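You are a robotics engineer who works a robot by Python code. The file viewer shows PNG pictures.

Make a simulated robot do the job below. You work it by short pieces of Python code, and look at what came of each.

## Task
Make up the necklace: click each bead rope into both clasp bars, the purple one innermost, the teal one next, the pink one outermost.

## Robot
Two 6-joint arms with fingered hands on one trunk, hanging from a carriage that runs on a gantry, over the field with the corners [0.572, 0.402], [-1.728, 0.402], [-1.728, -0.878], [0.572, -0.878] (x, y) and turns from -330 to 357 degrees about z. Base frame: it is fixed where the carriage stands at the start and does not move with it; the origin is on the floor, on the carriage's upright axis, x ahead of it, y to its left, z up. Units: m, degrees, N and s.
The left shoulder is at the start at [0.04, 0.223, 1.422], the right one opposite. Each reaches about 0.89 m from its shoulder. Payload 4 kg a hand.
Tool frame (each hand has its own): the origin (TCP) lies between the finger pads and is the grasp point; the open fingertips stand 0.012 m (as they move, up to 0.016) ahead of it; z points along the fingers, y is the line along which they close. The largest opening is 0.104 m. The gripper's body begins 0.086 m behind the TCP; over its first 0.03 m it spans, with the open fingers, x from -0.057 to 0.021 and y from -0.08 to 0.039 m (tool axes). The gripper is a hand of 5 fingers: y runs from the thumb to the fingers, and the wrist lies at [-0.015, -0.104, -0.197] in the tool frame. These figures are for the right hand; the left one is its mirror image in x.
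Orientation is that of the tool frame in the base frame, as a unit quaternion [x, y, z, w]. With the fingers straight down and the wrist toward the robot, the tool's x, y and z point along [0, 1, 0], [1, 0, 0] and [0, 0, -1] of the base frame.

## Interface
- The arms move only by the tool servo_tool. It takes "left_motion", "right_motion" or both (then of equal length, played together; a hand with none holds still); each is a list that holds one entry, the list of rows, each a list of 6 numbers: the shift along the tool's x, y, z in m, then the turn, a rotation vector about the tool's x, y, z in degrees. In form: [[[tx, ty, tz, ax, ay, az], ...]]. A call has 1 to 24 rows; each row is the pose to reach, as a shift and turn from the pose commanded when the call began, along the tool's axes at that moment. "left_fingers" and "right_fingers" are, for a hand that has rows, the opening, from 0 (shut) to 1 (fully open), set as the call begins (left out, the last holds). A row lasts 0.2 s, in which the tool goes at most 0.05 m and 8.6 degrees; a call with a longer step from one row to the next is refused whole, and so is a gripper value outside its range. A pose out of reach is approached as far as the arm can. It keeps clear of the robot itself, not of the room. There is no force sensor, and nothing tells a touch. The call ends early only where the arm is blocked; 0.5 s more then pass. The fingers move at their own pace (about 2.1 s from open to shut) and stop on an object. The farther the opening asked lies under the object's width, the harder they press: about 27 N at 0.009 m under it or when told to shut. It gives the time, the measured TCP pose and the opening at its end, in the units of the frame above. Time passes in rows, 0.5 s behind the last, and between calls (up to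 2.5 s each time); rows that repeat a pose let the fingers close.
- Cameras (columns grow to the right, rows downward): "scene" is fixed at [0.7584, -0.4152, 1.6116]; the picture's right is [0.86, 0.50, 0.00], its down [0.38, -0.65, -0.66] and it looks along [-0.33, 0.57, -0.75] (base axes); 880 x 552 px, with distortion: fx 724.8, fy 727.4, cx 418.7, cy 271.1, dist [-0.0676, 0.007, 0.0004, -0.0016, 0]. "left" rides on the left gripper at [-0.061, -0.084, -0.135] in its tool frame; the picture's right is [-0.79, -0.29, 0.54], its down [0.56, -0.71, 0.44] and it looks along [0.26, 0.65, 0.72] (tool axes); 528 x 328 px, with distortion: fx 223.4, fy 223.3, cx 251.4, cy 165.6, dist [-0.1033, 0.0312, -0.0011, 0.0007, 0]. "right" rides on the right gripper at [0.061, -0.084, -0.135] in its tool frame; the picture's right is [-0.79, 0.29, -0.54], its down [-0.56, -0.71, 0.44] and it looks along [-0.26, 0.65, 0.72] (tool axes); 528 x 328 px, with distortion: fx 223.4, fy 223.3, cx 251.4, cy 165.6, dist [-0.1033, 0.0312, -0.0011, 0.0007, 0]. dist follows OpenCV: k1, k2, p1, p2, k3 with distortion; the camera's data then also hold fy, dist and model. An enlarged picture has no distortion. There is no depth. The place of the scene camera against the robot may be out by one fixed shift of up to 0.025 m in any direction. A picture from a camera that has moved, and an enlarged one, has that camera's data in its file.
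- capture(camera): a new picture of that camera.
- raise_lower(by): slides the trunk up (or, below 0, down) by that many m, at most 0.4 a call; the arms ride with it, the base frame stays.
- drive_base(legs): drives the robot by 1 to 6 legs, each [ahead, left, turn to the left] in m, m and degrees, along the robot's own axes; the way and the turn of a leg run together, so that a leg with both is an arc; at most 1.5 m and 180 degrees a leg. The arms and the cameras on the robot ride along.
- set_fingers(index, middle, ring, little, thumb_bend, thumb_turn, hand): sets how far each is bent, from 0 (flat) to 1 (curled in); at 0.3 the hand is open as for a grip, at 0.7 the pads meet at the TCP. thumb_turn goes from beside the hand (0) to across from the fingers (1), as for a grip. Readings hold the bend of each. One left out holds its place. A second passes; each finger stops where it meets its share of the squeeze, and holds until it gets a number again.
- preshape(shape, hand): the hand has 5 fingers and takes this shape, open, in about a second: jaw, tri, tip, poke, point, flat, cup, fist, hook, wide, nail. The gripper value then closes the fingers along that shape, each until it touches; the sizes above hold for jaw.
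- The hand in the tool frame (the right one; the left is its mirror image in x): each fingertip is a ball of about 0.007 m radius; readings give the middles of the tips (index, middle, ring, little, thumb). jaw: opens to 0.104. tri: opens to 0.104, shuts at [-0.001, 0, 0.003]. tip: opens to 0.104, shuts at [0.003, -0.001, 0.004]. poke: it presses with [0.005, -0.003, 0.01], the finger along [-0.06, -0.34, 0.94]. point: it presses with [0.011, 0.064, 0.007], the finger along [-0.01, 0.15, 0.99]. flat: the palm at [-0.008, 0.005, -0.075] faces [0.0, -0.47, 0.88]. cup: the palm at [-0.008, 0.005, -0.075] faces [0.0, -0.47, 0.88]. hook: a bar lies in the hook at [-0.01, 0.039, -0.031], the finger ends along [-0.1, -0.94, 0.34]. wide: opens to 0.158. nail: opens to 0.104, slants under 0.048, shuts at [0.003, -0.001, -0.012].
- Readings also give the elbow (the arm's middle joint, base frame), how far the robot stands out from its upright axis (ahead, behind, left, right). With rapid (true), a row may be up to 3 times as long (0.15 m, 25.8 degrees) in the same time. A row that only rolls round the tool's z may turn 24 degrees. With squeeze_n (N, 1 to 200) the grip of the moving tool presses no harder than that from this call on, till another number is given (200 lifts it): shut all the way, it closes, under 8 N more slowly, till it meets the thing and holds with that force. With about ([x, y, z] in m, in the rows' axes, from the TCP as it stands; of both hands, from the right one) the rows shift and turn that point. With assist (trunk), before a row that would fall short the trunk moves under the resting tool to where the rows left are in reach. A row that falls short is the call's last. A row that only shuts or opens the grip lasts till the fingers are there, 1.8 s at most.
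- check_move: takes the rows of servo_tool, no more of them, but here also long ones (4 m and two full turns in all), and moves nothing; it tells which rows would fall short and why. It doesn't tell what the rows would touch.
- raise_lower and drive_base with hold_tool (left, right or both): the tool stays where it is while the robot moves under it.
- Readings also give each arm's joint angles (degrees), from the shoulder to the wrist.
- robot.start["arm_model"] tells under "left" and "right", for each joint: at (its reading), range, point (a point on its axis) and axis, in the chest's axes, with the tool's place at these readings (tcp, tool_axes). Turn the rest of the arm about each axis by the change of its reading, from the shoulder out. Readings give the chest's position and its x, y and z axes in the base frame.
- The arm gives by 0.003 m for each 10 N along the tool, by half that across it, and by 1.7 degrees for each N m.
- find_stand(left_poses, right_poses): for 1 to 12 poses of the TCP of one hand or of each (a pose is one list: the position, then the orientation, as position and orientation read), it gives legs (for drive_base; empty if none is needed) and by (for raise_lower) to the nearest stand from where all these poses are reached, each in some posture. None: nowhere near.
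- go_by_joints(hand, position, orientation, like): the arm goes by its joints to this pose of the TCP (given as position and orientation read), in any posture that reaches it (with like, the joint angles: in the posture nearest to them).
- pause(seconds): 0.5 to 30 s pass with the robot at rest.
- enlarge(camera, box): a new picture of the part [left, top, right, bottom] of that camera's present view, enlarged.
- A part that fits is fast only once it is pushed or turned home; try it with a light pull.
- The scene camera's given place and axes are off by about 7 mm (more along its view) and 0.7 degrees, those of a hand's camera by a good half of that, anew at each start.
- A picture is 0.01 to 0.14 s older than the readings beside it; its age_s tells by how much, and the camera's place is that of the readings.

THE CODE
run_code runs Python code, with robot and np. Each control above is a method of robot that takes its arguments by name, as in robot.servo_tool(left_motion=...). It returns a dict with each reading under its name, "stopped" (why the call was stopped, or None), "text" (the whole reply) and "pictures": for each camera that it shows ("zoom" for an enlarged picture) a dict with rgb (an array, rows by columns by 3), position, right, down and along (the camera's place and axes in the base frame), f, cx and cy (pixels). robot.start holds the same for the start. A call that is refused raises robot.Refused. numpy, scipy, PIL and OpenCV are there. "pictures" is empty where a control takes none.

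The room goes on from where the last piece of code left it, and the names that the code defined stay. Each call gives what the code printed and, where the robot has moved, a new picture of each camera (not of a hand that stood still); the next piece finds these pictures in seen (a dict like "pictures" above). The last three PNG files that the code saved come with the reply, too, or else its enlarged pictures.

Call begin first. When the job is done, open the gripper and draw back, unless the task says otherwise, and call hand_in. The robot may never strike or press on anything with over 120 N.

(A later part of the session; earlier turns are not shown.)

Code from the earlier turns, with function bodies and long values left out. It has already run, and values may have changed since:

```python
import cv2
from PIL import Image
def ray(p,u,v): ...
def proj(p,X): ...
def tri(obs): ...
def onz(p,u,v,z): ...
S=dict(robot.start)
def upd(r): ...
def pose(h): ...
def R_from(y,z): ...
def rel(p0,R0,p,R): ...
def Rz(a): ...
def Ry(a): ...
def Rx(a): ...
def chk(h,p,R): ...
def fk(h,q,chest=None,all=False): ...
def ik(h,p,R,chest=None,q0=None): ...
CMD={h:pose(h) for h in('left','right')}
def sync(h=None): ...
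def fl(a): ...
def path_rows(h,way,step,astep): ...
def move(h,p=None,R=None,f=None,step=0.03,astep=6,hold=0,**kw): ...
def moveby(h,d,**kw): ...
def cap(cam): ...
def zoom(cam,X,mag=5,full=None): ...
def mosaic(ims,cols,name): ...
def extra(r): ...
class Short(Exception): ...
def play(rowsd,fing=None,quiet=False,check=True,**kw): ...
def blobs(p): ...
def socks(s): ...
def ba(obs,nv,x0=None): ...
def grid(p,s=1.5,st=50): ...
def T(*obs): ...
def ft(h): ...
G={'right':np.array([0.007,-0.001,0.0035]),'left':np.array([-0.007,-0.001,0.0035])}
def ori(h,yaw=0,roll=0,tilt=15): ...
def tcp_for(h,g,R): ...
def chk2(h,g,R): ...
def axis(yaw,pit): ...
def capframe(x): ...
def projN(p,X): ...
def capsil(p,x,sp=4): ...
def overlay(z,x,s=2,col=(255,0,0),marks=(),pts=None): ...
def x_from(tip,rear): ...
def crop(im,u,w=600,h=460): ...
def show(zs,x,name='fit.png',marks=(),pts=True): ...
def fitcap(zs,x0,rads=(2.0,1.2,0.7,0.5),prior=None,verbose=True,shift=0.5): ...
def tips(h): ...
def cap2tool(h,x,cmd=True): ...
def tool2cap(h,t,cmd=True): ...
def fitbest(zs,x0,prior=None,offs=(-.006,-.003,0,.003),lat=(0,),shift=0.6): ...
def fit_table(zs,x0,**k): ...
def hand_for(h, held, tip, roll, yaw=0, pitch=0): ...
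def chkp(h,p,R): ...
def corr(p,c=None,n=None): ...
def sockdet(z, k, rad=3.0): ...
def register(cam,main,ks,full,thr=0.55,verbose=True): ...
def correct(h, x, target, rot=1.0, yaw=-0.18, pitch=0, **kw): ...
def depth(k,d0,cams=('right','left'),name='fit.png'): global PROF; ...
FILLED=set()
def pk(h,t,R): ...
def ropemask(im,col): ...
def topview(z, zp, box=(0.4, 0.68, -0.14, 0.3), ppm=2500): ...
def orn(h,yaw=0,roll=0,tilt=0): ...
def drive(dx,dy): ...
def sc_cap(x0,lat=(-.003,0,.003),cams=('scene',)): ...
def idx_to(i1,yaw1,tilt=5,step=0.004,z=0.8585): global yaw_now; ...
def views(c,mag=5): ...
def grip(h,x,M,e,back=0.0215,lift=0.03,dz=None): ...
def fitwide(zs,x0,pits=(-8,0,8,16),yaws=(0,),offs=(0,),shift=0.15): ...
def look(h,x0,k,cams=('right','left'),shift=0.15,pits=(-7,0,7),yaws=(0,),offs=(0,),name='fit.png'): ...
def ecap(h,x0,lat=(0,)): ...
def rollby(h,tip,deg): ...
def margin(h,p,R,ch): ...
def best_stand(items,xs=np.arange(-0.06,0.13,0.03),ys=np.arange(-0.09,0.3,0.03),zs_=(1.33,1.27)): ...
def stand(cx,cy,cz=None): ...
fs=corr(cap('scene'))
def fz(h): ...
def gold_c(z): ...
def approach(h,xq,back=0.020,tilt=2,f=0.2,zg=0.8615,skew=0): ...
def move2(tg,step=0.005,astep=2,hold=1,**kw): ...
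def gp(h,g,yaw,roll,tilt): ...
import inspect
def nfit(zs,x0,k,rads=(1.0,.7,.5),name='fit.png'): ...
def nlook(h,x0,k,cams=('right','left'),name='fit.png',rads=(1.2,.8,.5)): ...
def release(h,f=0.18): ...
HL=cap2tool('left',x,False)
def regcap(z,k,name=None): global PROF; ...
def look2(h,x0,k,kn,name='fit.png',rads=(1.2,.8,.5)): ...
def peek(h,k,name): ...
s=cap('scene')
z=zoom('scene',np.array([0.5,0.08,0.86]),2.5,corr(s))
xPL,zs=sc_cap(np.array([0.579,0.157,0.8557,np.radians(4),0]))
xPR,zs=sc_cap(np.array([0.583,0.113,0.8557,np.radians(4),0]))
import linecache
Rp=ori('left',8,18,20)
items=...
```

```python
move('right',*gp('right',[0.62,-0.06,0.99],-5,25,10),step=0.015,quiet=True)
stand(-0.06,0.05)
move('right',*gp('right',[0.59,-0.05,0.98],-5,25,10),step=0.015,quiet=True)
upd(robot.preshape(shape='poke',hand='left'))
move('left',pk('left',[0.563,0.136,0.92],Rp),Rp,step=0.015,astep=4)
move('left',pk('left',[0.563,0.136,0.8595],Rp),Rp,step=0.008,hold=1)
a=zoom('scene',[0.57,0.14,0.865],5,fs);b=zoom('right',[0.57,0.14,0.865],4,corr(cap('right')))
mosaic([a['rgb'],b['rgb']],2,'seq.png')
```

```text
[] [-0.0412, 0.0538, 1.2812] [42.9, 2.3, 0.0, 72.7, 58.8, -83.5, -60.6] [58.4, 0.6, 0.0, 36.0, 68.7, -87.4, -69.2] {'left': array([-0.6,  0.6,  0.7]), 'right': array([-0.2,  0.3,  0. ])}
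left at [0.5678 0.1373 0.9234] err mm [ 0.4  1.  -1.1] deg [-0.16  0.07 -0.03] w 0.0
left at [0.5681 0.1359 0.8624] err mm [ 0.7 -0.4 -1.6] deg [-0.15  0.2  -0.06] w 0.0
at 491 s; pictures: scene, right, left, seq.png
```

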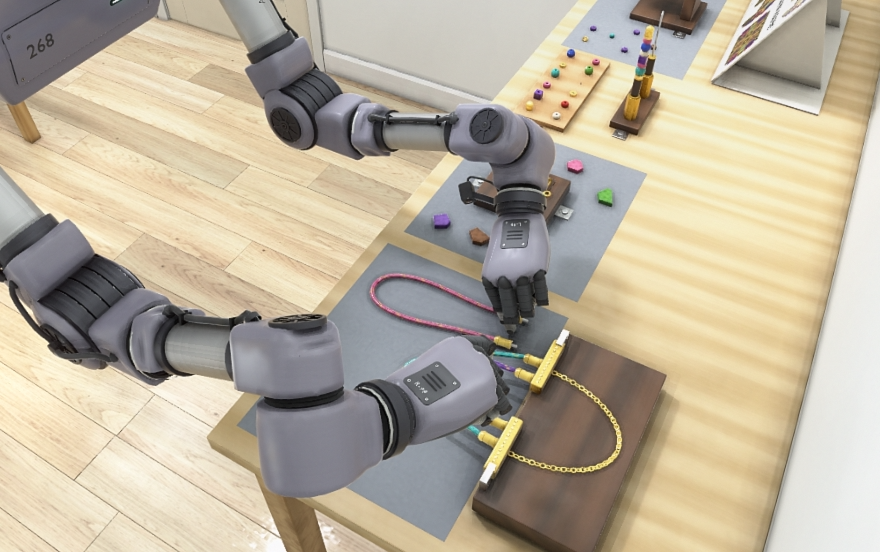

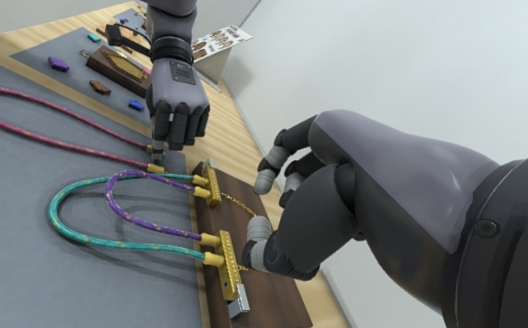

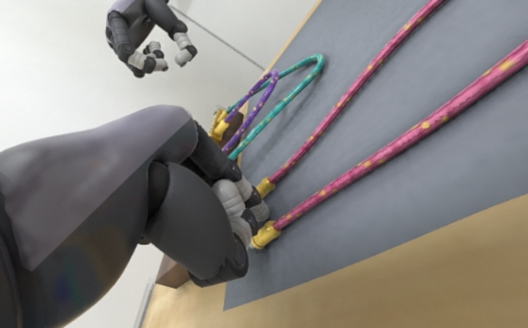

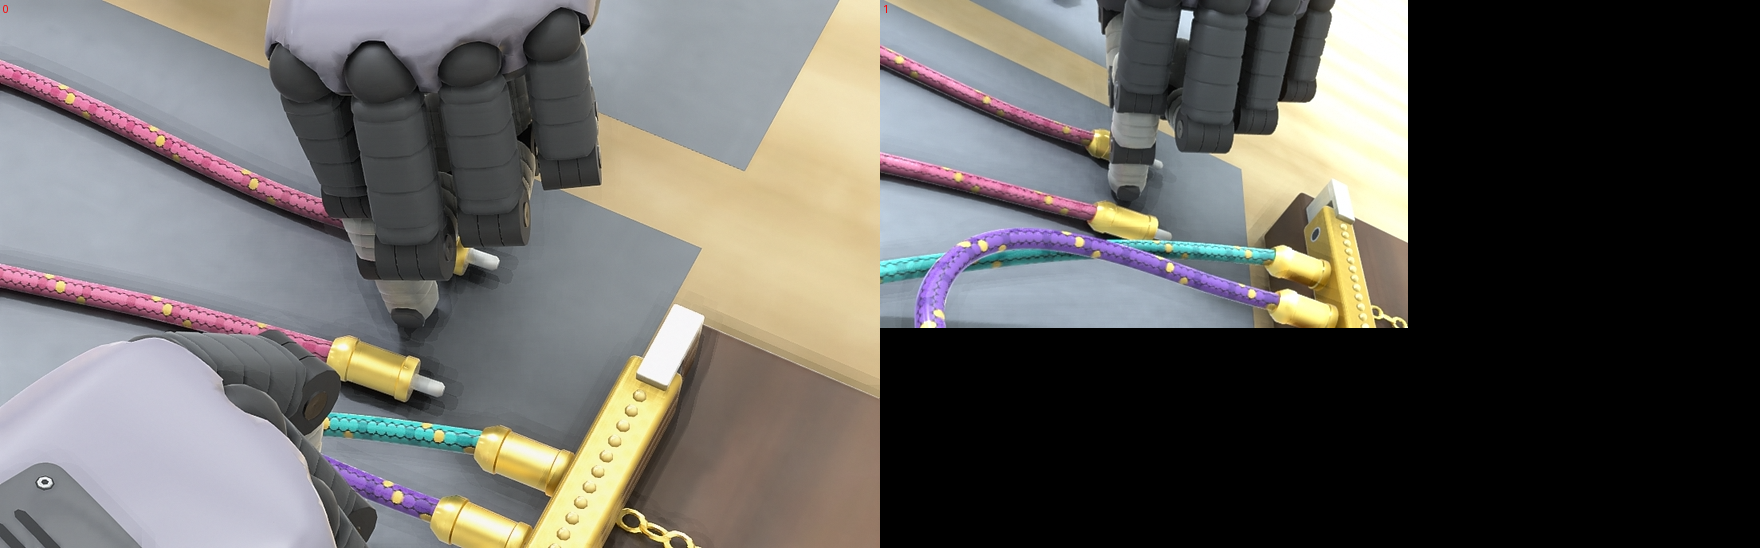

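```python
rows=path_rows('left',[(pk('left',[0.5615,0.155,0.8595],Rp),Rp),(pk('left',[0.558,0.174,0.8595],Rp),Rp)],0.003,3);play({'left':rows+[rows[-1]]})
b=zoom('scene',[0.55,0.16,0.856],4,fs)
moveby('left',[0.001,-0.007,0.003],step=0.002,quiet=True);moveby('left',[0.0,0,0.055],step=0.012,hold=1)
move('left',pk('left',[0.60,0.20,0.96],Rp),Rp,step=0.015,quiet=True)
c=zoom('scene',[0.50,0.14,0.856],3,fs)
Image.fromarray(topview(c,0.8557,box=(0.34,0.66,0.0,0.30),ppm=2500)).save('top.png')
mosaic([q['rgb'] for q in (b,c)],2,'seq.png')
```

```text
left at [0.5632 0.1727 0.8635] err mm [ 0.8 -1.6 -0.5] deg [-0.15  0.2  -0.06] w 0.0
left at [0.5624 0.1672 0.9205] err mm [-1.  -0.1 -1.5] deg [-0.15  0.2  -0.06] w 0.0
at 498 s; pictures: scene, left, top.png, seq.png
```

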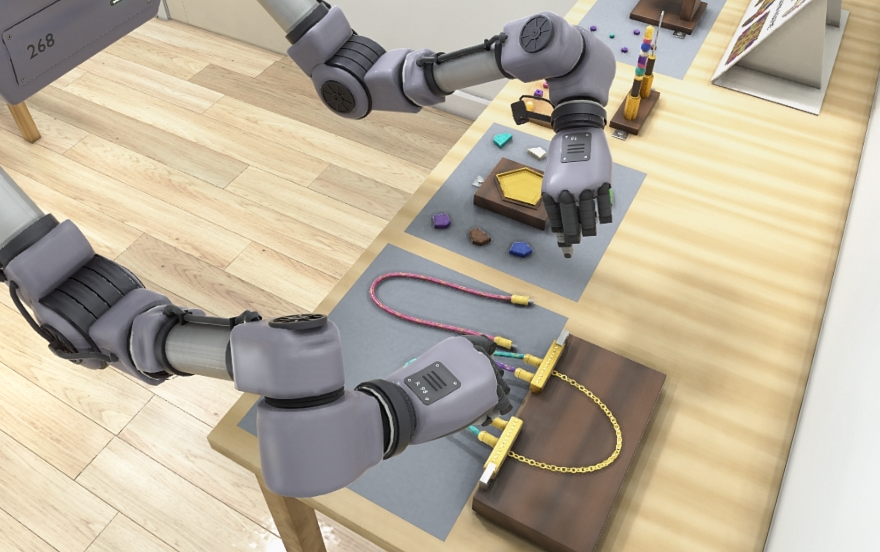

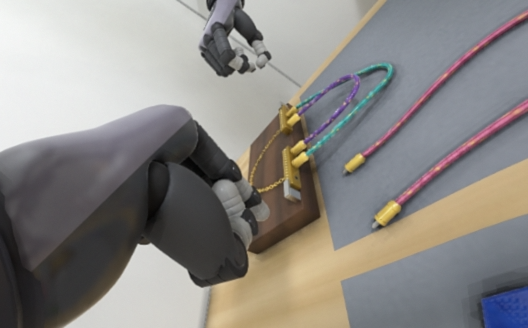

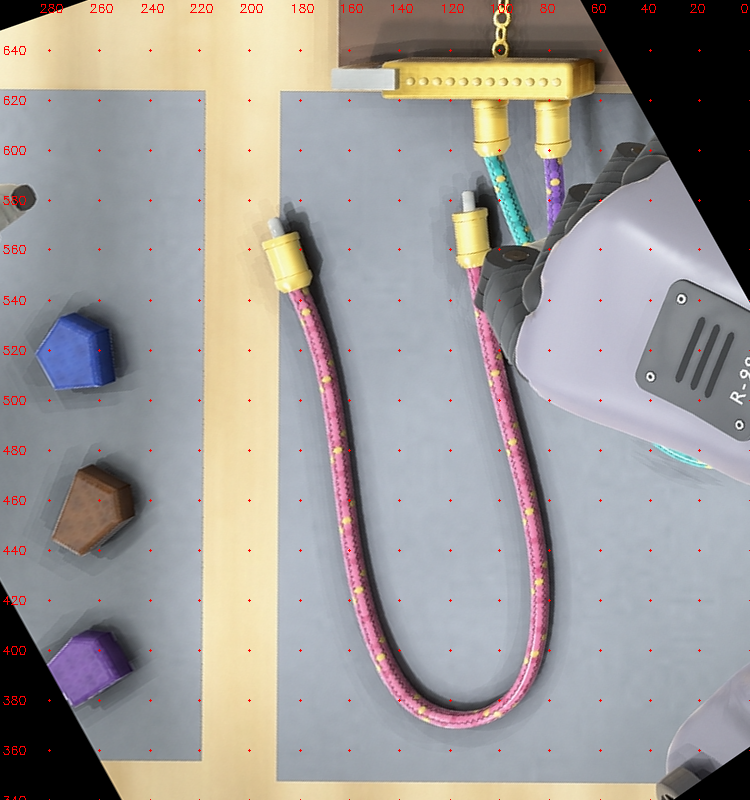

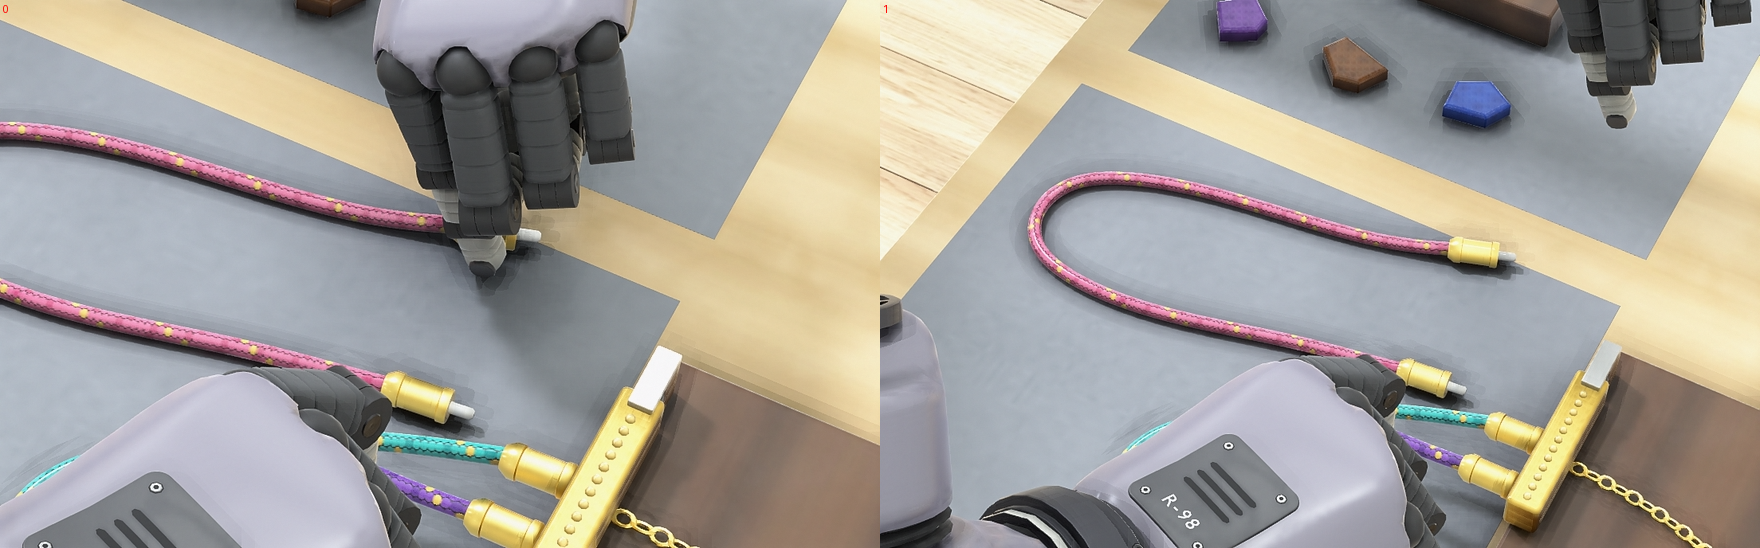

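```python
xPL,zs=sc_cap(np.array([0.573,0.190,0.8557,np.radians(17),0]),cams=('scene','left'))
upd(robot.preshape(shape='nail',hand='left'));move('left',f=0.2,hold=8,quiet=True,squeeze_n=5)
g=xPL[:3]-0.02*axis(xPL[3],0)
print(chk2('left',[g[0],g[1],0.857],orn('left',np.degrees(xPL[3])-4,0,2)))
move('left',*gp('left',[g[0],g[1],0.92],np.degrees(xPL[3])-4,0,2),step=0.012,astep=3,quiet=True)
x,M,e=approach('left',xPL,zg=0.863,skew=-4)
z=zoom('right',x[:3]-0.02*M[:,0],5,corr(cap('right')));z2=zoom('scene',x[:3]-0.02*M[:,0],5,fs);mosaic([z['rgb'],z2['rgb']],2,'a.png')
```

```text
tip [0.5723 0.1913 0.8554] yaw 19.2 pitch -0.0 n [94, 150] med mm 0.10 dr -0.22 shift [[0.79, 0.3], [0.67, -0.35]]
('every row is in reach', (array([ 30.8,  -6.3,   0. ,  77.5,  25. , -86.2, -55.9]), 0.0))
left at [0.5589 0.1858 0.8801] err mm [ 0.8  0.3 -0.6] deg [0.08 0.07 0.11] w 0.0216
left at [0.5562 0.1846 0.8487] err mm [-1.9 -0.9 -2. ] deg [0.08 0.07 0.11] w 0.0216
tip [0.5698 0.1908 0.8552] yaw 19.2 pitch 0.3 n [155] med mm 0.06 dr -0.20 shift [[0.01, 0.01]]
G in cap frame mm [-19.5  -0.6   5.9] idx [ -6.1  17.3 -12.6] thumb [ -1.6 -19.9 -13.3] bend [0.72, 0.93, 0.95, 0.96, 0.5, 1.0] w 21.6
at 507 s; pictures: scene, left, fit.png, a.png
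```

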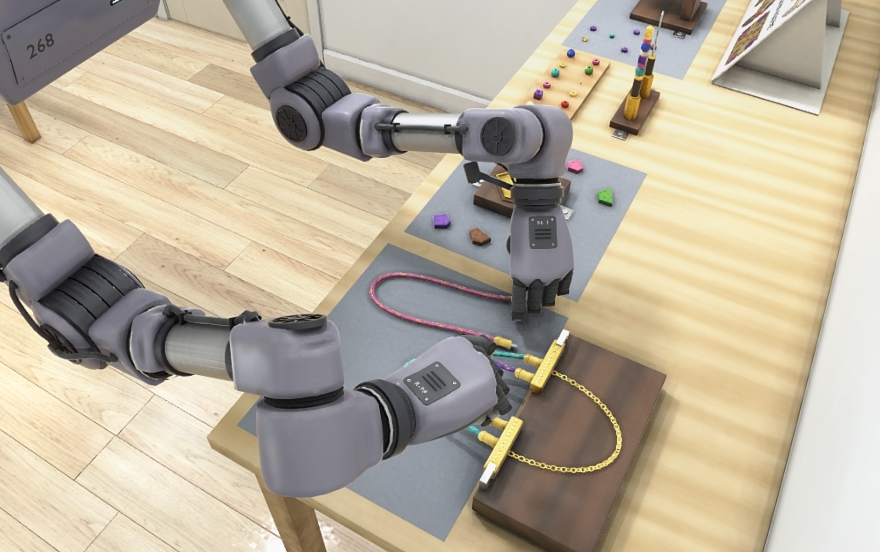

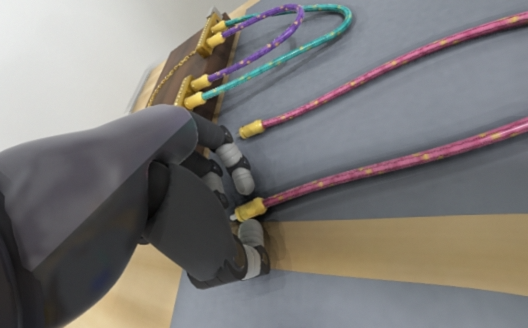

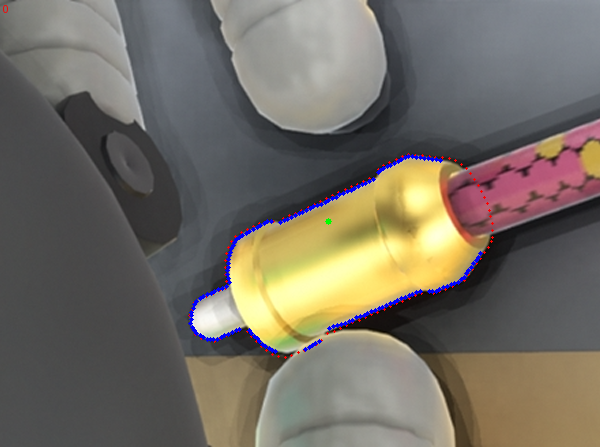

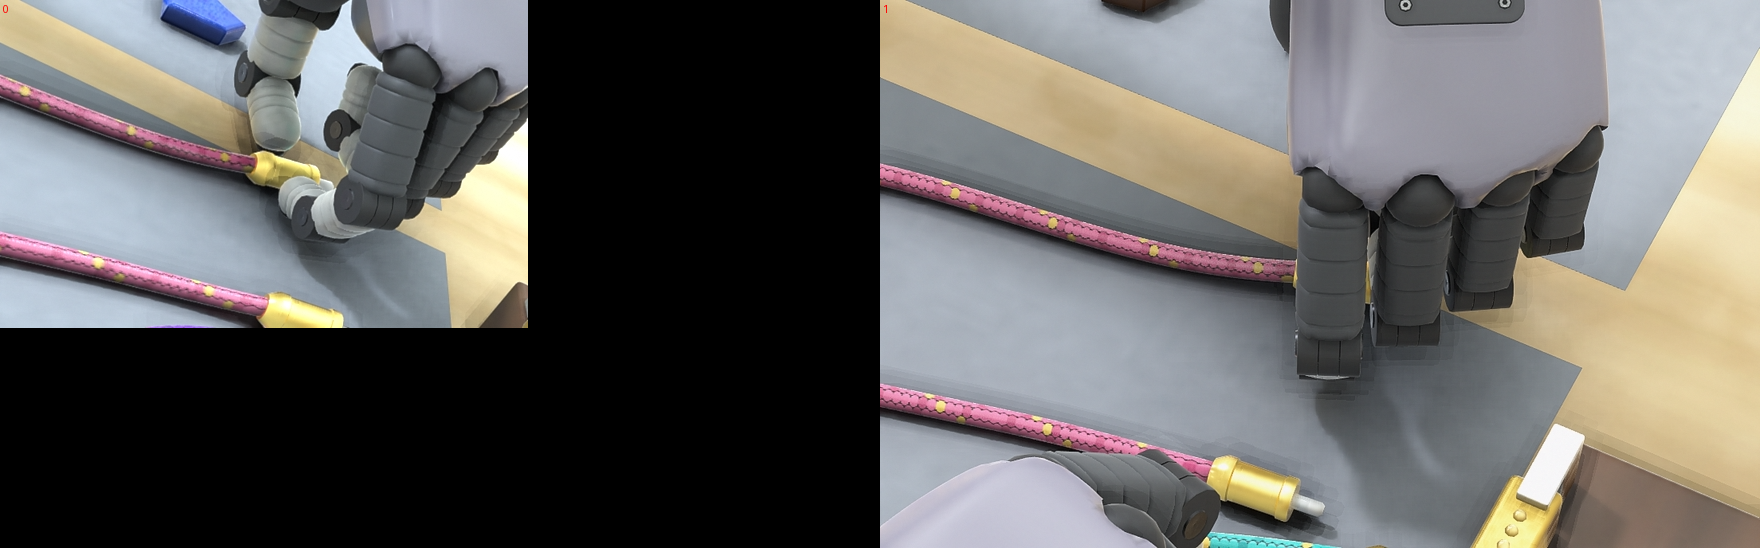

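```python
moveby('left',[0,0,0.8450-CMD['left'][0][2]],step=0.0015,hold=1)
x,M,e=ecap('left',x,lat=(-.002,0,.002));print(CMD['left'][0])
```

```text
left at [0.5596 0.1858 0.8447] err mm [ 1.5  0.3 -0.3] deg [0.08 0.07 0.11] w 0.0217
tip [0.5714 0.189  0.855 ] yaw 19.1 pitch 0.3 n [172] med mm 0.06 dr -0.24 shift [[0.01, 0.01]]
G in cap frame mm [-16.8   1.6   2.1] idx [ -6.1  17.3 -12.6] thumb [ -0.5 -17.5 -13.2] bend [0.72, 0.93, 0.95, 0.96, 0.5, 1.0] w 21.7
[0.5581 0.1855 0.845 ]
at 509 s; pictures: scene, left, fit.png
```

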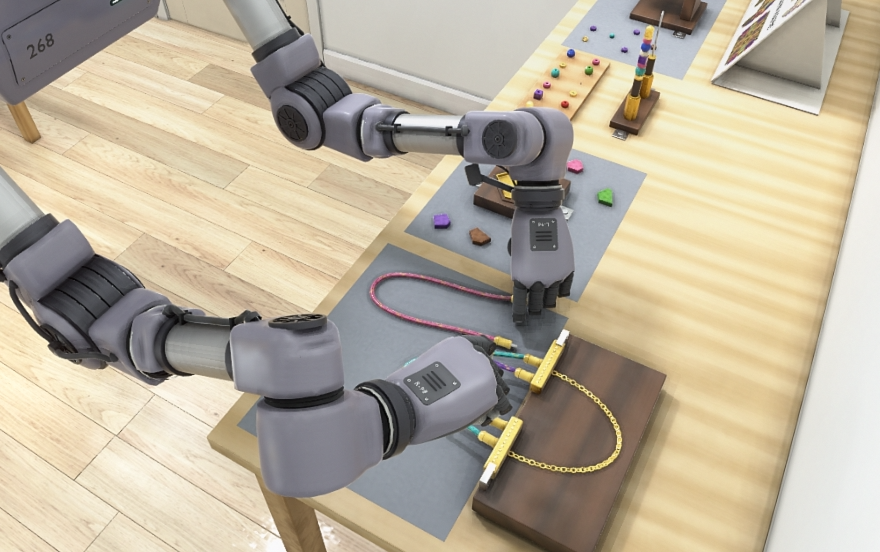

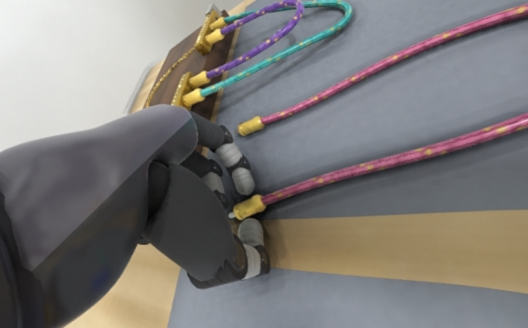

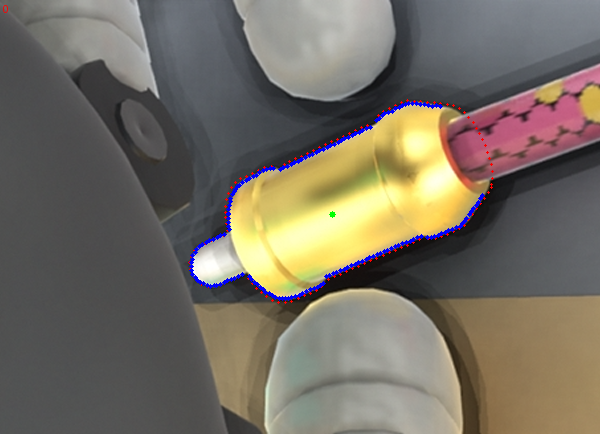

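```python
moveby('left',M@np.array([-0.0027,-0.0014,0])+[0,0,0.002],hold=0,quiet=True)
moveby('left',[0,0,-0.0025],step=0.0013,hold=1)
x,M,e=ecap('left',x,lat=(-.002,0,.002));print(CMD['left'][0])
```

```text
left at [0.5565 0.1828 0.8459] err mm [ 0.5 -0.4  1.4] deg [0.08 0.07 0.11] w 0.022
tip [0.5716 0.1895 0.8552] yaw 18.8 pitch -0.0 n [140] med mm 0.05 dr -0.18 shift [[0.01, 0.01]]
G in cap frame mm [-21.1  -0.7   3.1] idx [ -7.1  15.2 -12.7] thumb [ -1.2 -18.2 -13.9] bend [0.72, 0.93, 0.95, 0.96, 0.5, 1.0] w 22.0
[0.556  0.1832 0.8445]
at 510 s; pictures: scene, left, fit.png
```

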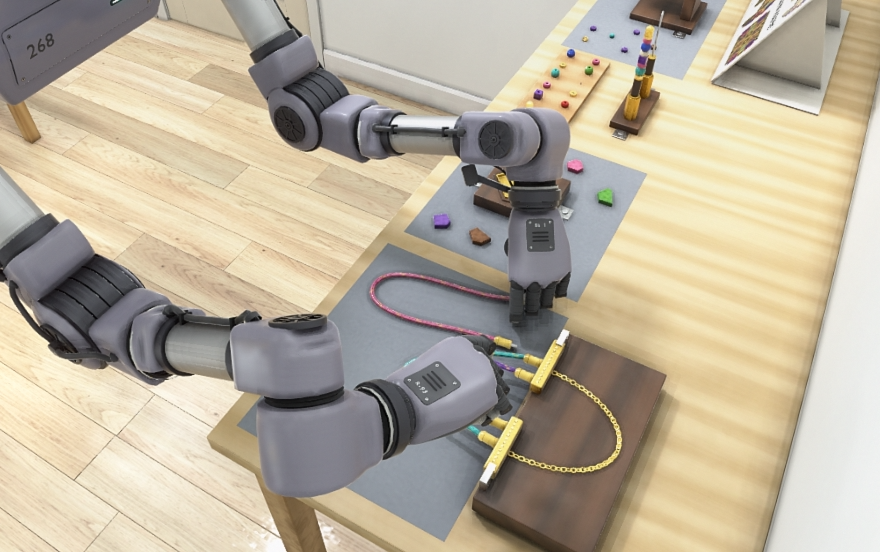

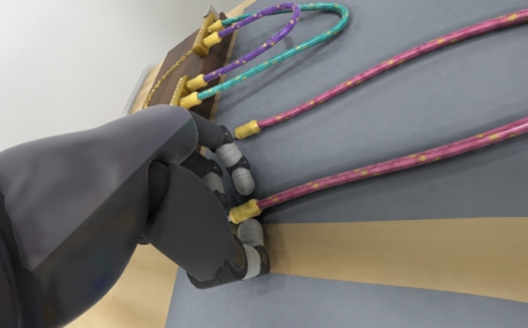

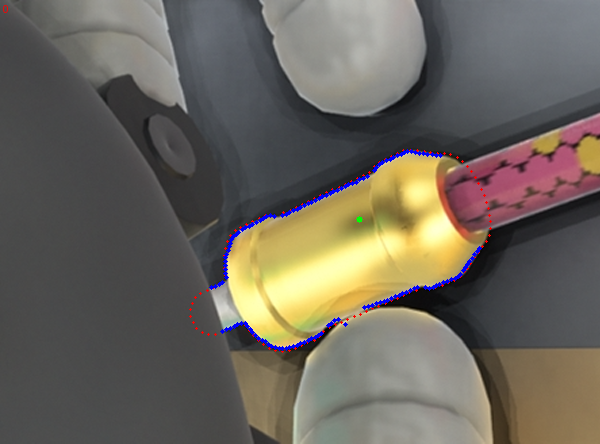

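```python
moveby('left',M@np.array([0.0008,0.0002,0])+[0,0,-0.0003],hold=1)
move('left',f=0,hold=3,squeeze_n=5);print(ft('left'));a=fz('left')
move('left',f=0,hold=4,squeeze_n=16);print(ft('left'));b=fz('left')
moveby('left',[0.0,0.0,0.02],step=0.004,quiet=True)
moveby('left',[0.0,0.0,0.035],step=0.005,hold=1);print(ft('left'));c=fz('left')
mosaic([q['rgb'] for q in (a,b,c)],3,'seq.png')
```

```text
left at [0.5558 0.1821 0.845 ] err mm [-0.9 -1.6  0.8] deg [0.08 0.07 0.11] w 0.0221
left at [0.5562 0.1821 0.8446] err mm [-0.5 -1.6  0.4] deg [0.08 0.07 0.11] w 0.0087
idx [ -7.1   7.7 -13.1] thumb [ -1.3 -14.5 -14.3] bend [0.75, 0.95, 0.97, 0.98, 0.5, 1.0] w 8.7
left at [0.5561 0.1819 0.8447] err mm [-0.6 -1.8  0.5] deg [0.08 0.07 0.11] w 0.0058
idx [ -6.9   6.  -13.3] thumb [  0.9 -12.4 -14.1] bend [0.75, 1.0, 1.0, 1.0, 0.5, 1.0] w 5.8
left at [0.5574 0.1831 0.8974] err mm [ 0.7 -0.6 -1.8] deg [ 0.1  -0.04  0.11] w 0.0056
idx [ -6.9   6.  -13.3] thumb [  0.3 -11.4 -13.1] bend [0.75, 1.0, 1.0, 1.0, 0.5, 1.0] w 5.6
at 516 s; pictures: scene, left, seq.png
```

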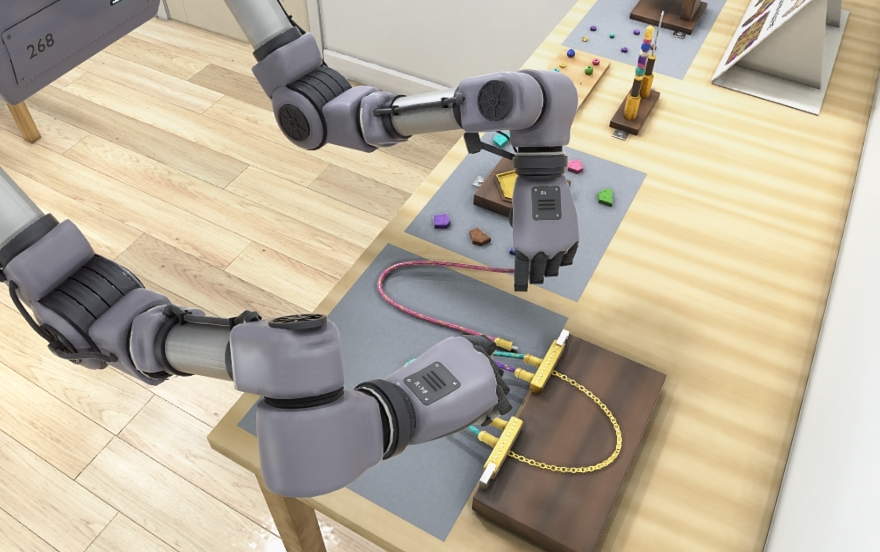

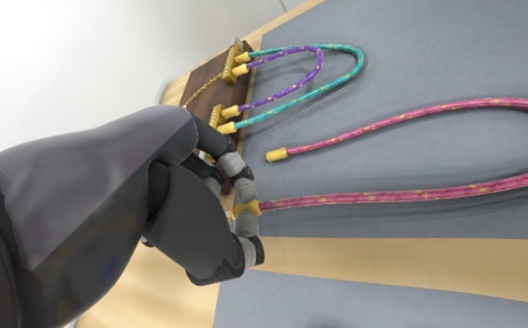

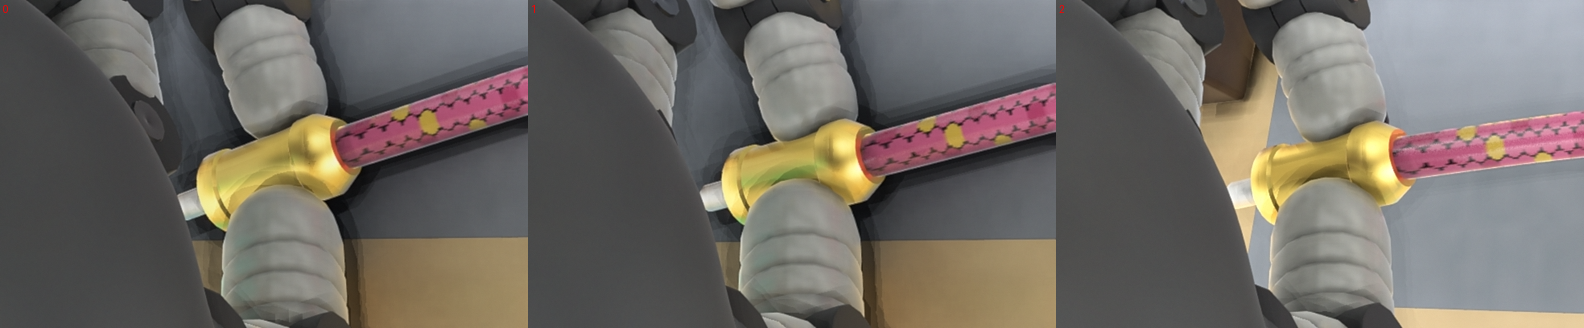

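```python
x0=tool2cap('left',HL,False);c0=x0[:3]-0.012*axis(*x0[3:])
zs=[zoom(c,c0,6,corr(cap(c))) for c in ('left',)]
x=fitwide(zs,x0,(-7,0,7,14),(-6,0,6),(-.002,0),0.05);show(zs,x,'a.png');print(cap2tool('left',x,False))
c=zoom('scene',[0.50,0.17,0.856],3,fs)
d=zoom('right',[0.50,0.17,0.87],2,corr(cap('right')))
mosaic([c['rgb'],cv2.resize(d['rgb'],None,fx=1.6,fy=1.6)],2,'seq.png')
```

```text
tip [0.5742 0.1875 0.9055] yaw 13.9 pitch 5.9 n [103] med mm 0.07 dr -0.01 shift [[0.0, 0.0]]
(array([ 0.0171,  0.0045, -0.0075]), array([ 0.9618,  0.2656, -0.0662]))
at 518 s; pictures: a.png, seq.png
```

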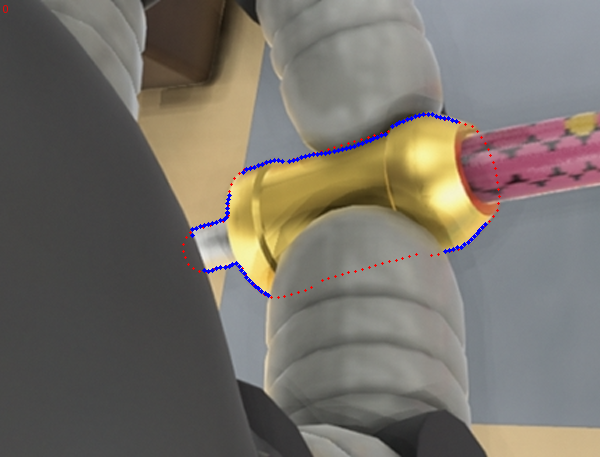

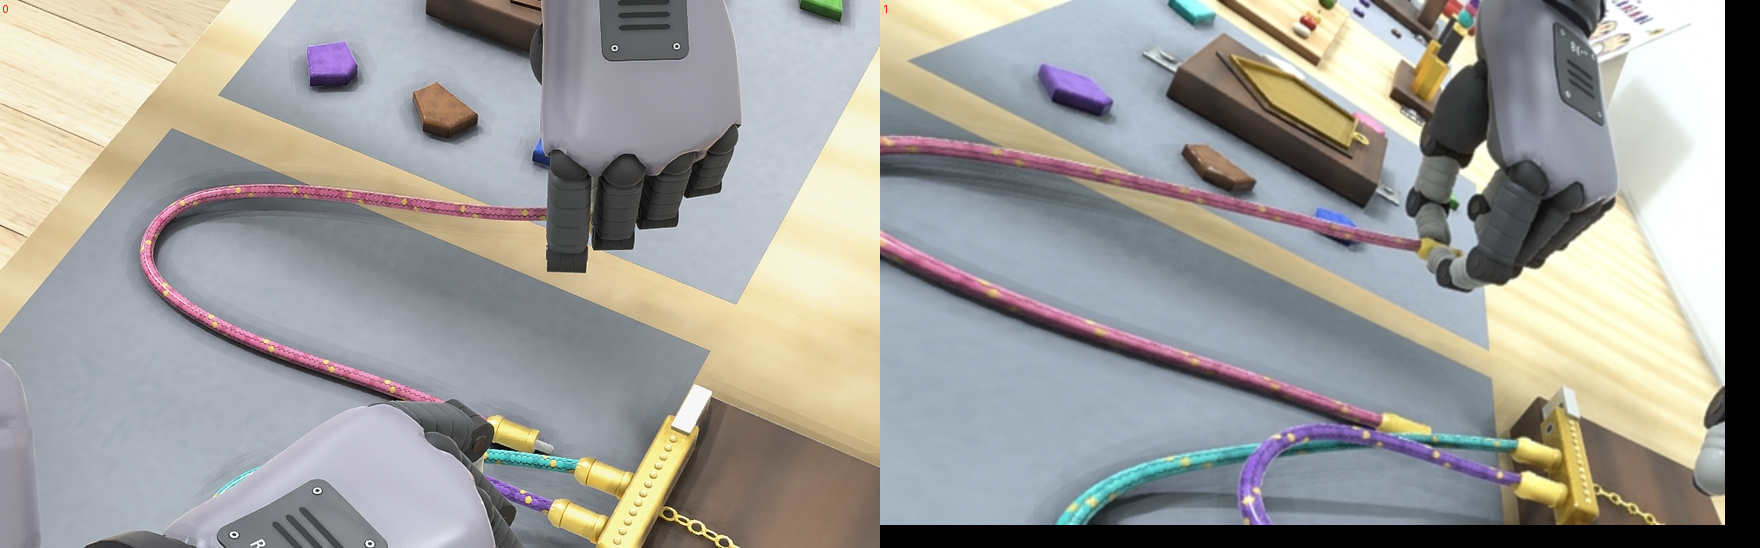

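```python
tg=[gp('left',[0.535,0.25,0.93],27,0,2),gp('left',[0.52,0.30,0.94],30,0,2),gp('left',[0.54,0.31,0.95],15,20,2)]
rr=[gp('right',[0.555,0.17,0.857],yw,0,2) for yw in (-10,-35)]
print(best_stand([('left',*t) for t in tg],xs=np.arange(-0.18,0.0,0.03),ys=np.arange(0.0,0.35,0.03),zs_=(1.28,)))
print(best_stand([('left',*t) for t in tg[1:]]+[('right',*t) for t in rr],xs=np.arange(-0.18,0.0,0.03),ys=np.arange(0.15,0.40,0.03),zs_=(1.28,)))
for t in tg: print(chkp('left',*t))
move('left',*tg[0],step=0.005,astep=2,hold=1)
c=zoom('scene',[0.50,0.17,0.856],3,fs)
d=zoom('right',[0.50,0.17,0.87],2,corr(cap('right')))
mosaic([c['rgb'],cv2.resize(d['rgb'],None,fx=1.6,fy=1.6)],2,'seq.png');print(ft('left'))
```

```text
[(np.float64(22.2), np.float64(-0.06), np.float64(0.0), 1.28), (np.float64(20.3), np.float64(-0.06), np.float64(0.03), 1.28), (np.float64(20.2), np.float64(-0.03), np.float64(0.0), 1.28), (np.float64(20.2), np.float64(-0.09), np.float64(0.03), 1.28), (np.float64(19.2), np.float64(-0.03), np.float64(0.03), 1.28)]
[(np.float64(1.2), np.float64(-0.12), np.float64(0.21), 1.28), (np.float64(0.4), np.float64(-0.12), np.float64(0.24), 1.28), (np.float64(-0.9), np.float64(-0.06), np.float64(0.18), 1.28), (np.float64(-1.1), np.float64(-0.18), np.float64(0.33), 1.28), (np.float64(-1.4), np.float64(-0.09), np.float64(0.21), 1.28)]
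('every row is in reach', (array([ 28. ,   0.7,   0. ,  95.7,  27. , -95.1, -40.4]), 0.0))
('every row is in reach', (array([ 25.5,   9.2,   0. , 100.6,  34.1, -95.5, -35.7]), 0.0))
('every row is in reach', (array([ 28.4,  22.1,   0. ,  88.4,  70.7, -85.2, -49.9]), 0.0))
left at [0.5415 0.2497 0.9162] err mm [ 2.1 -2.  -1.5] deg [-0.19 -0.15  0.11] w 0.0057
idx [ -6.9   6.  -13.3] thumb [ -1.5 -11.6 -13.8] bend [0.75, 1.0, 1.0, 1.0, 0.5, 1.0] w 5.7
at 521 s; pictures: scene, left, seq.png
```

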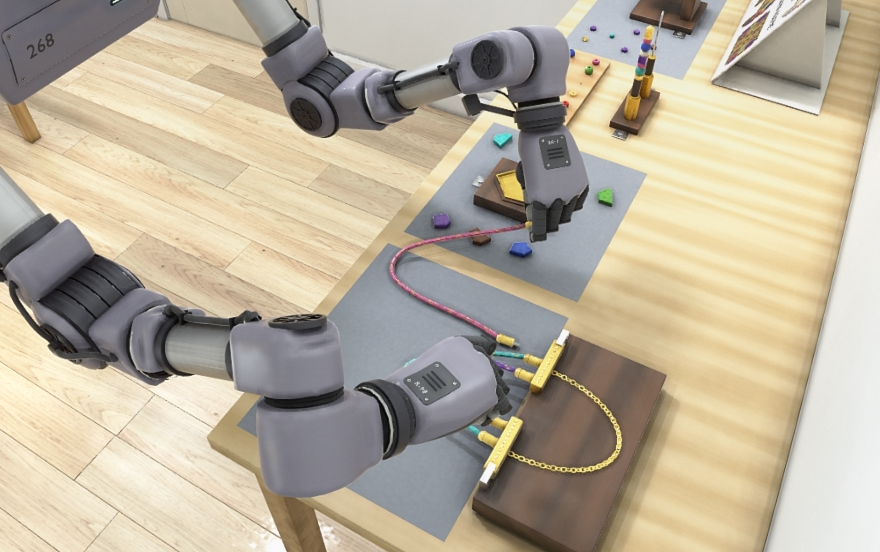

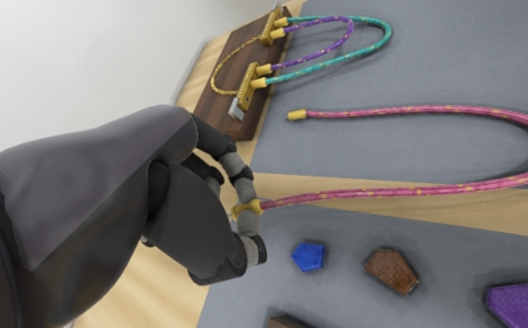

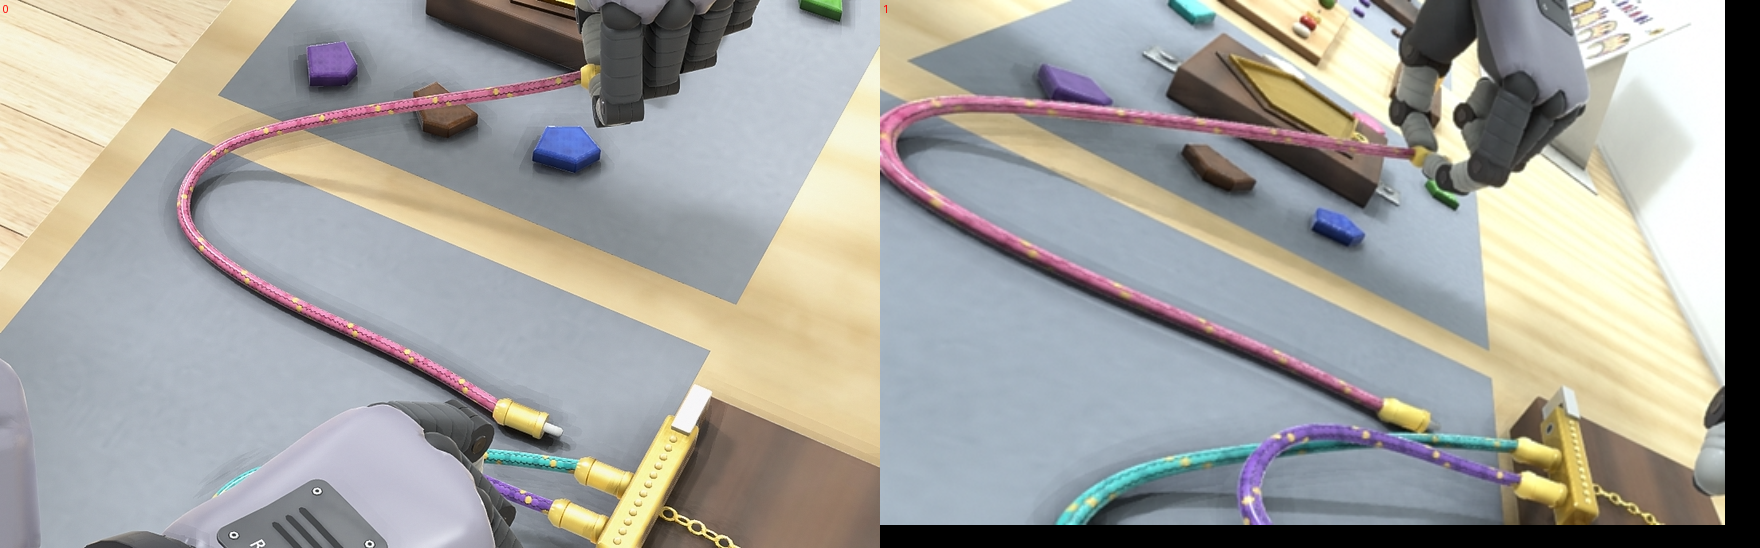

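```python
move('left',*gp('left',[0.515,0.30,0.94],42,0,2),step=0.005,astep=2,hold=1)
c=zoom('scene',[0.50,0.17,0.856],3,fs)
d=zoom('right',[0.50,0.17,0.87],2,corr(cap('right')))
mosaic([c['rgb'],cv2.resize(d['rgb'],None,fx=1.6,fy=1.6)],2,'seq.png');print(ft('left'))
Image.fromarray(topview(c,0.8557,box=(0.34,0.66,0.04,0.34),ppm=2500)).save('top.png')
```

```text
left at [0.5193 0.3033 0.9267] err mm [ 0.5  0.5 -1. ] deg [-0.07  0.08 -0.05] w 0.0053
idx [ -6.9   6.  -13.3] thumb [  0.4 -11.7 -14.5] bend [0.75, 1.0, 1.0, 1.0, 0.5, 1.0] w 5.3
at 527 s; pictures: scene, left, seq.png, top.png
```

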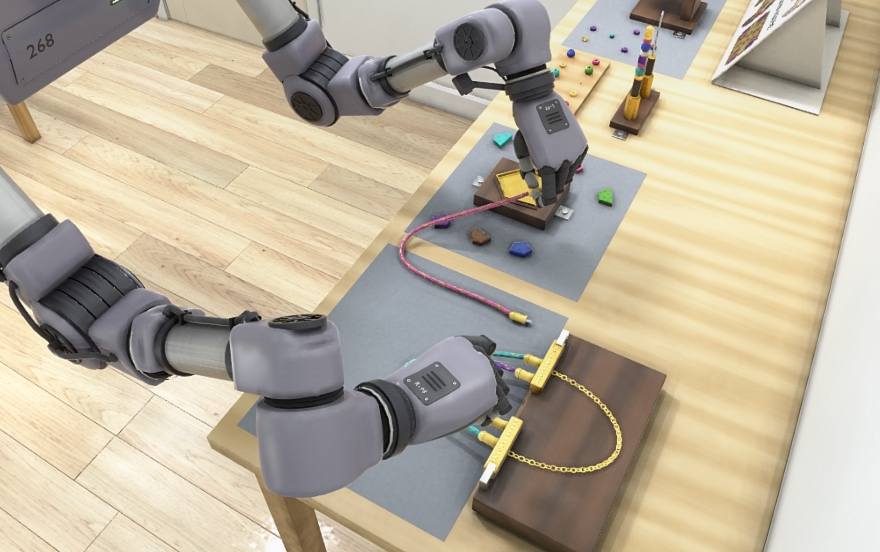

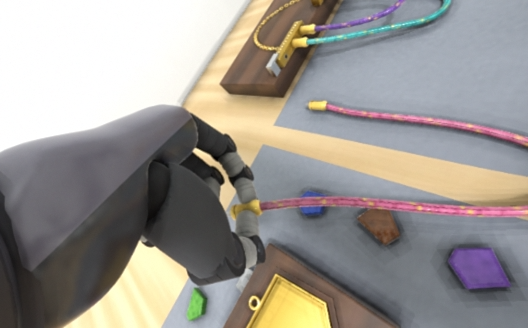

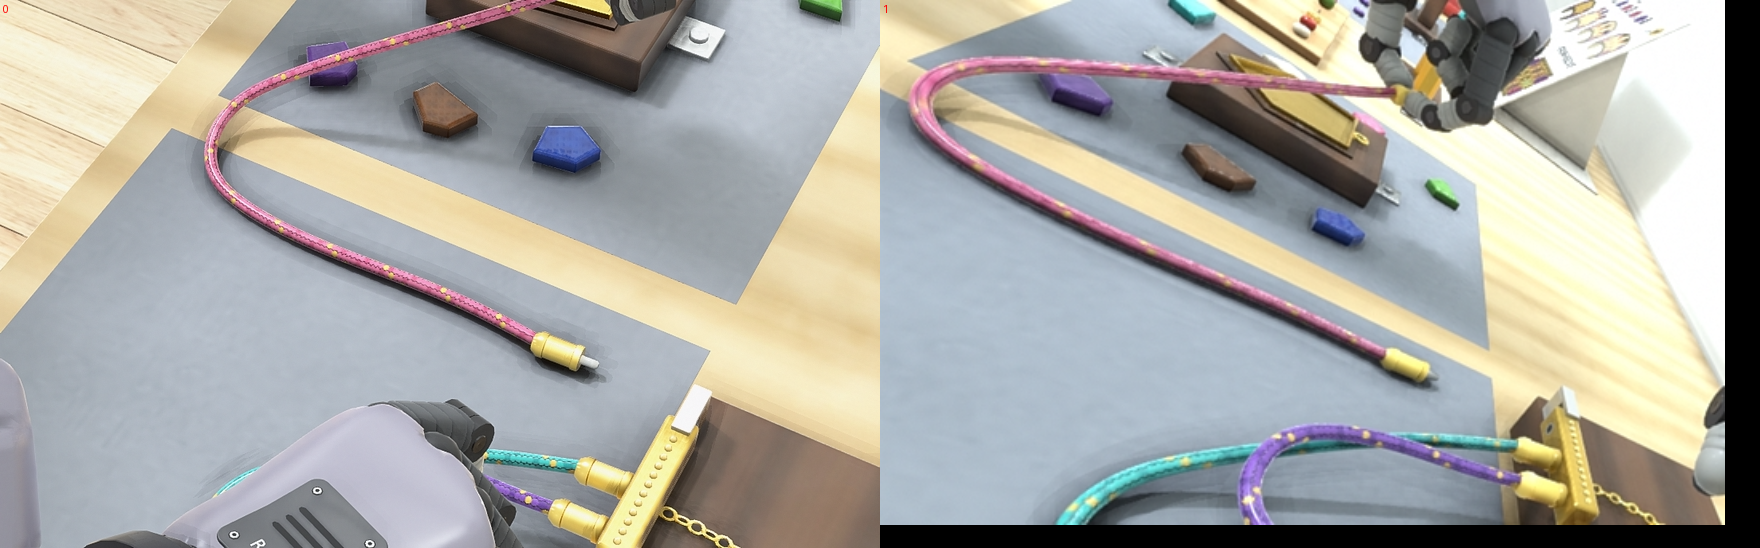

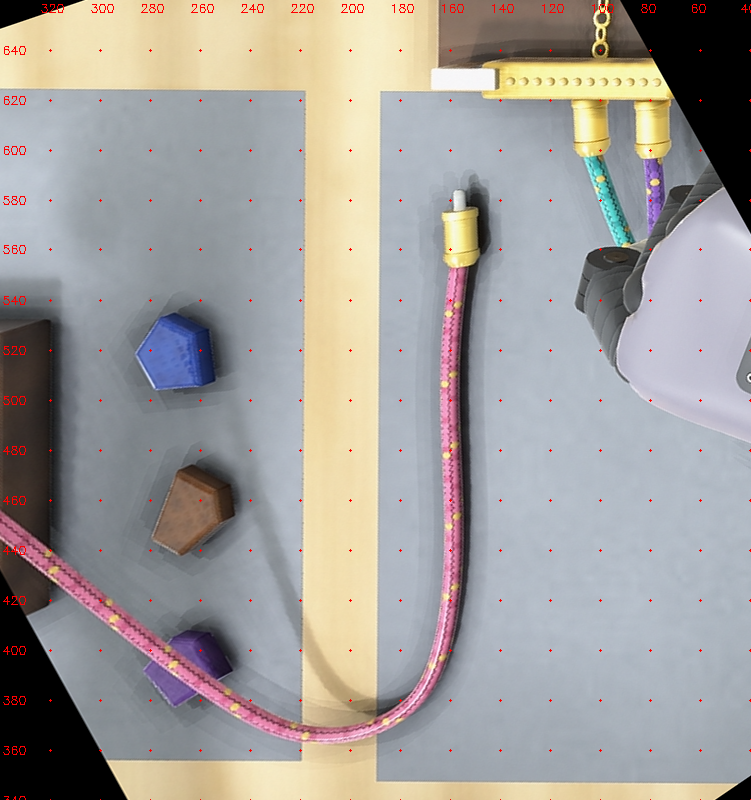

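```python
rr=[gp('right',[0.555,0.175,0.857],yw,0,2) for yw in (-15,)]
for yl,ro in ((25,10),(15,10),(15,20),(5,20)):
    print(yl,ro,best_stand([('left',*gp('left',[0.53,0.32,0.96],yl,ro,2))]+[('right',*t) for t in rr],xs=np.arange(-0.18,0.0,0.03),ys=np.arange(0.15,0.40,0.03),zs_=(1.28,))[:3])
move('left',*gp('left',[0.515,0.32,0.955],28,10,2),step=0.004,astep=1.5,hold=1)
def ov():
    c=zoom('scene',[0.50,0.19,0.856],3,fs)
    d=zoom('right',[0.50,0.19,0.87],2,corr(cap('right')))
    mosaic([c['rgb'],cv2.resize(d['rgb'],None,fx=1.6,fy=1.6)],2,'seq.png');print(ft('left'))
    Image.fromarray(topview(c,0.8557,box=(0.34,0.66,0.04,0.34),ppm=2500)).save('top.png')
ov()
```

```text
25 10 [(np.float64(5.8), np.float64(-0.12), np.float64(0.24), 1.28), (np.float64(5.2), np.float64(-0.09), np.float64(0.24), 1.28), (np.float64(4.1), np.float64(-0.12), np.float64(0.21), 1.28)]
15 10 [(np.float64(6.9), np.float64(-0.12), np.float64(0.27), 1.28), (np.float64(6.2), np.float64(-0.09), np.float64(0.24), 1.28), (np.float64(5.8), np.float64(-0.12), np.float64(0.24), 1.28)]
15 20 [(np.float64(8.0), np.float64(-0.09), np.float64(0.27), 1.28), (np.float64(6.9), np.float64(-0.12), np.float64(0.27), 1.28), (np.float64(6.5), np.float64(-0.12), np.float64(0.3), 1.28)]
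5 20 [(np.float64(9.2), np.float64(-0.09), np.float64(0.27), 1.28), (np.float64(7.6), np.float64(-0.09), np.float64(0.3), 1.28), (np.float64(7.5), np.float64(-0.12), np.float64(0.3), 1.28)]
left at [0.5207 0.3196 0.9415] err mm [ 0.3 -0.3 -1.4] deg [ 0.18 -0.05  0.2 ] w 0.0053
idx [ -6.9   6.  -13.3] thumb [  0.4 -11.7 -14.5] bend [0.75, 1.0, 1.0, 1.0, 0.5, 1.0] w 5.3
at 532 s; pictures: scene, left, seq.png, top.png
```

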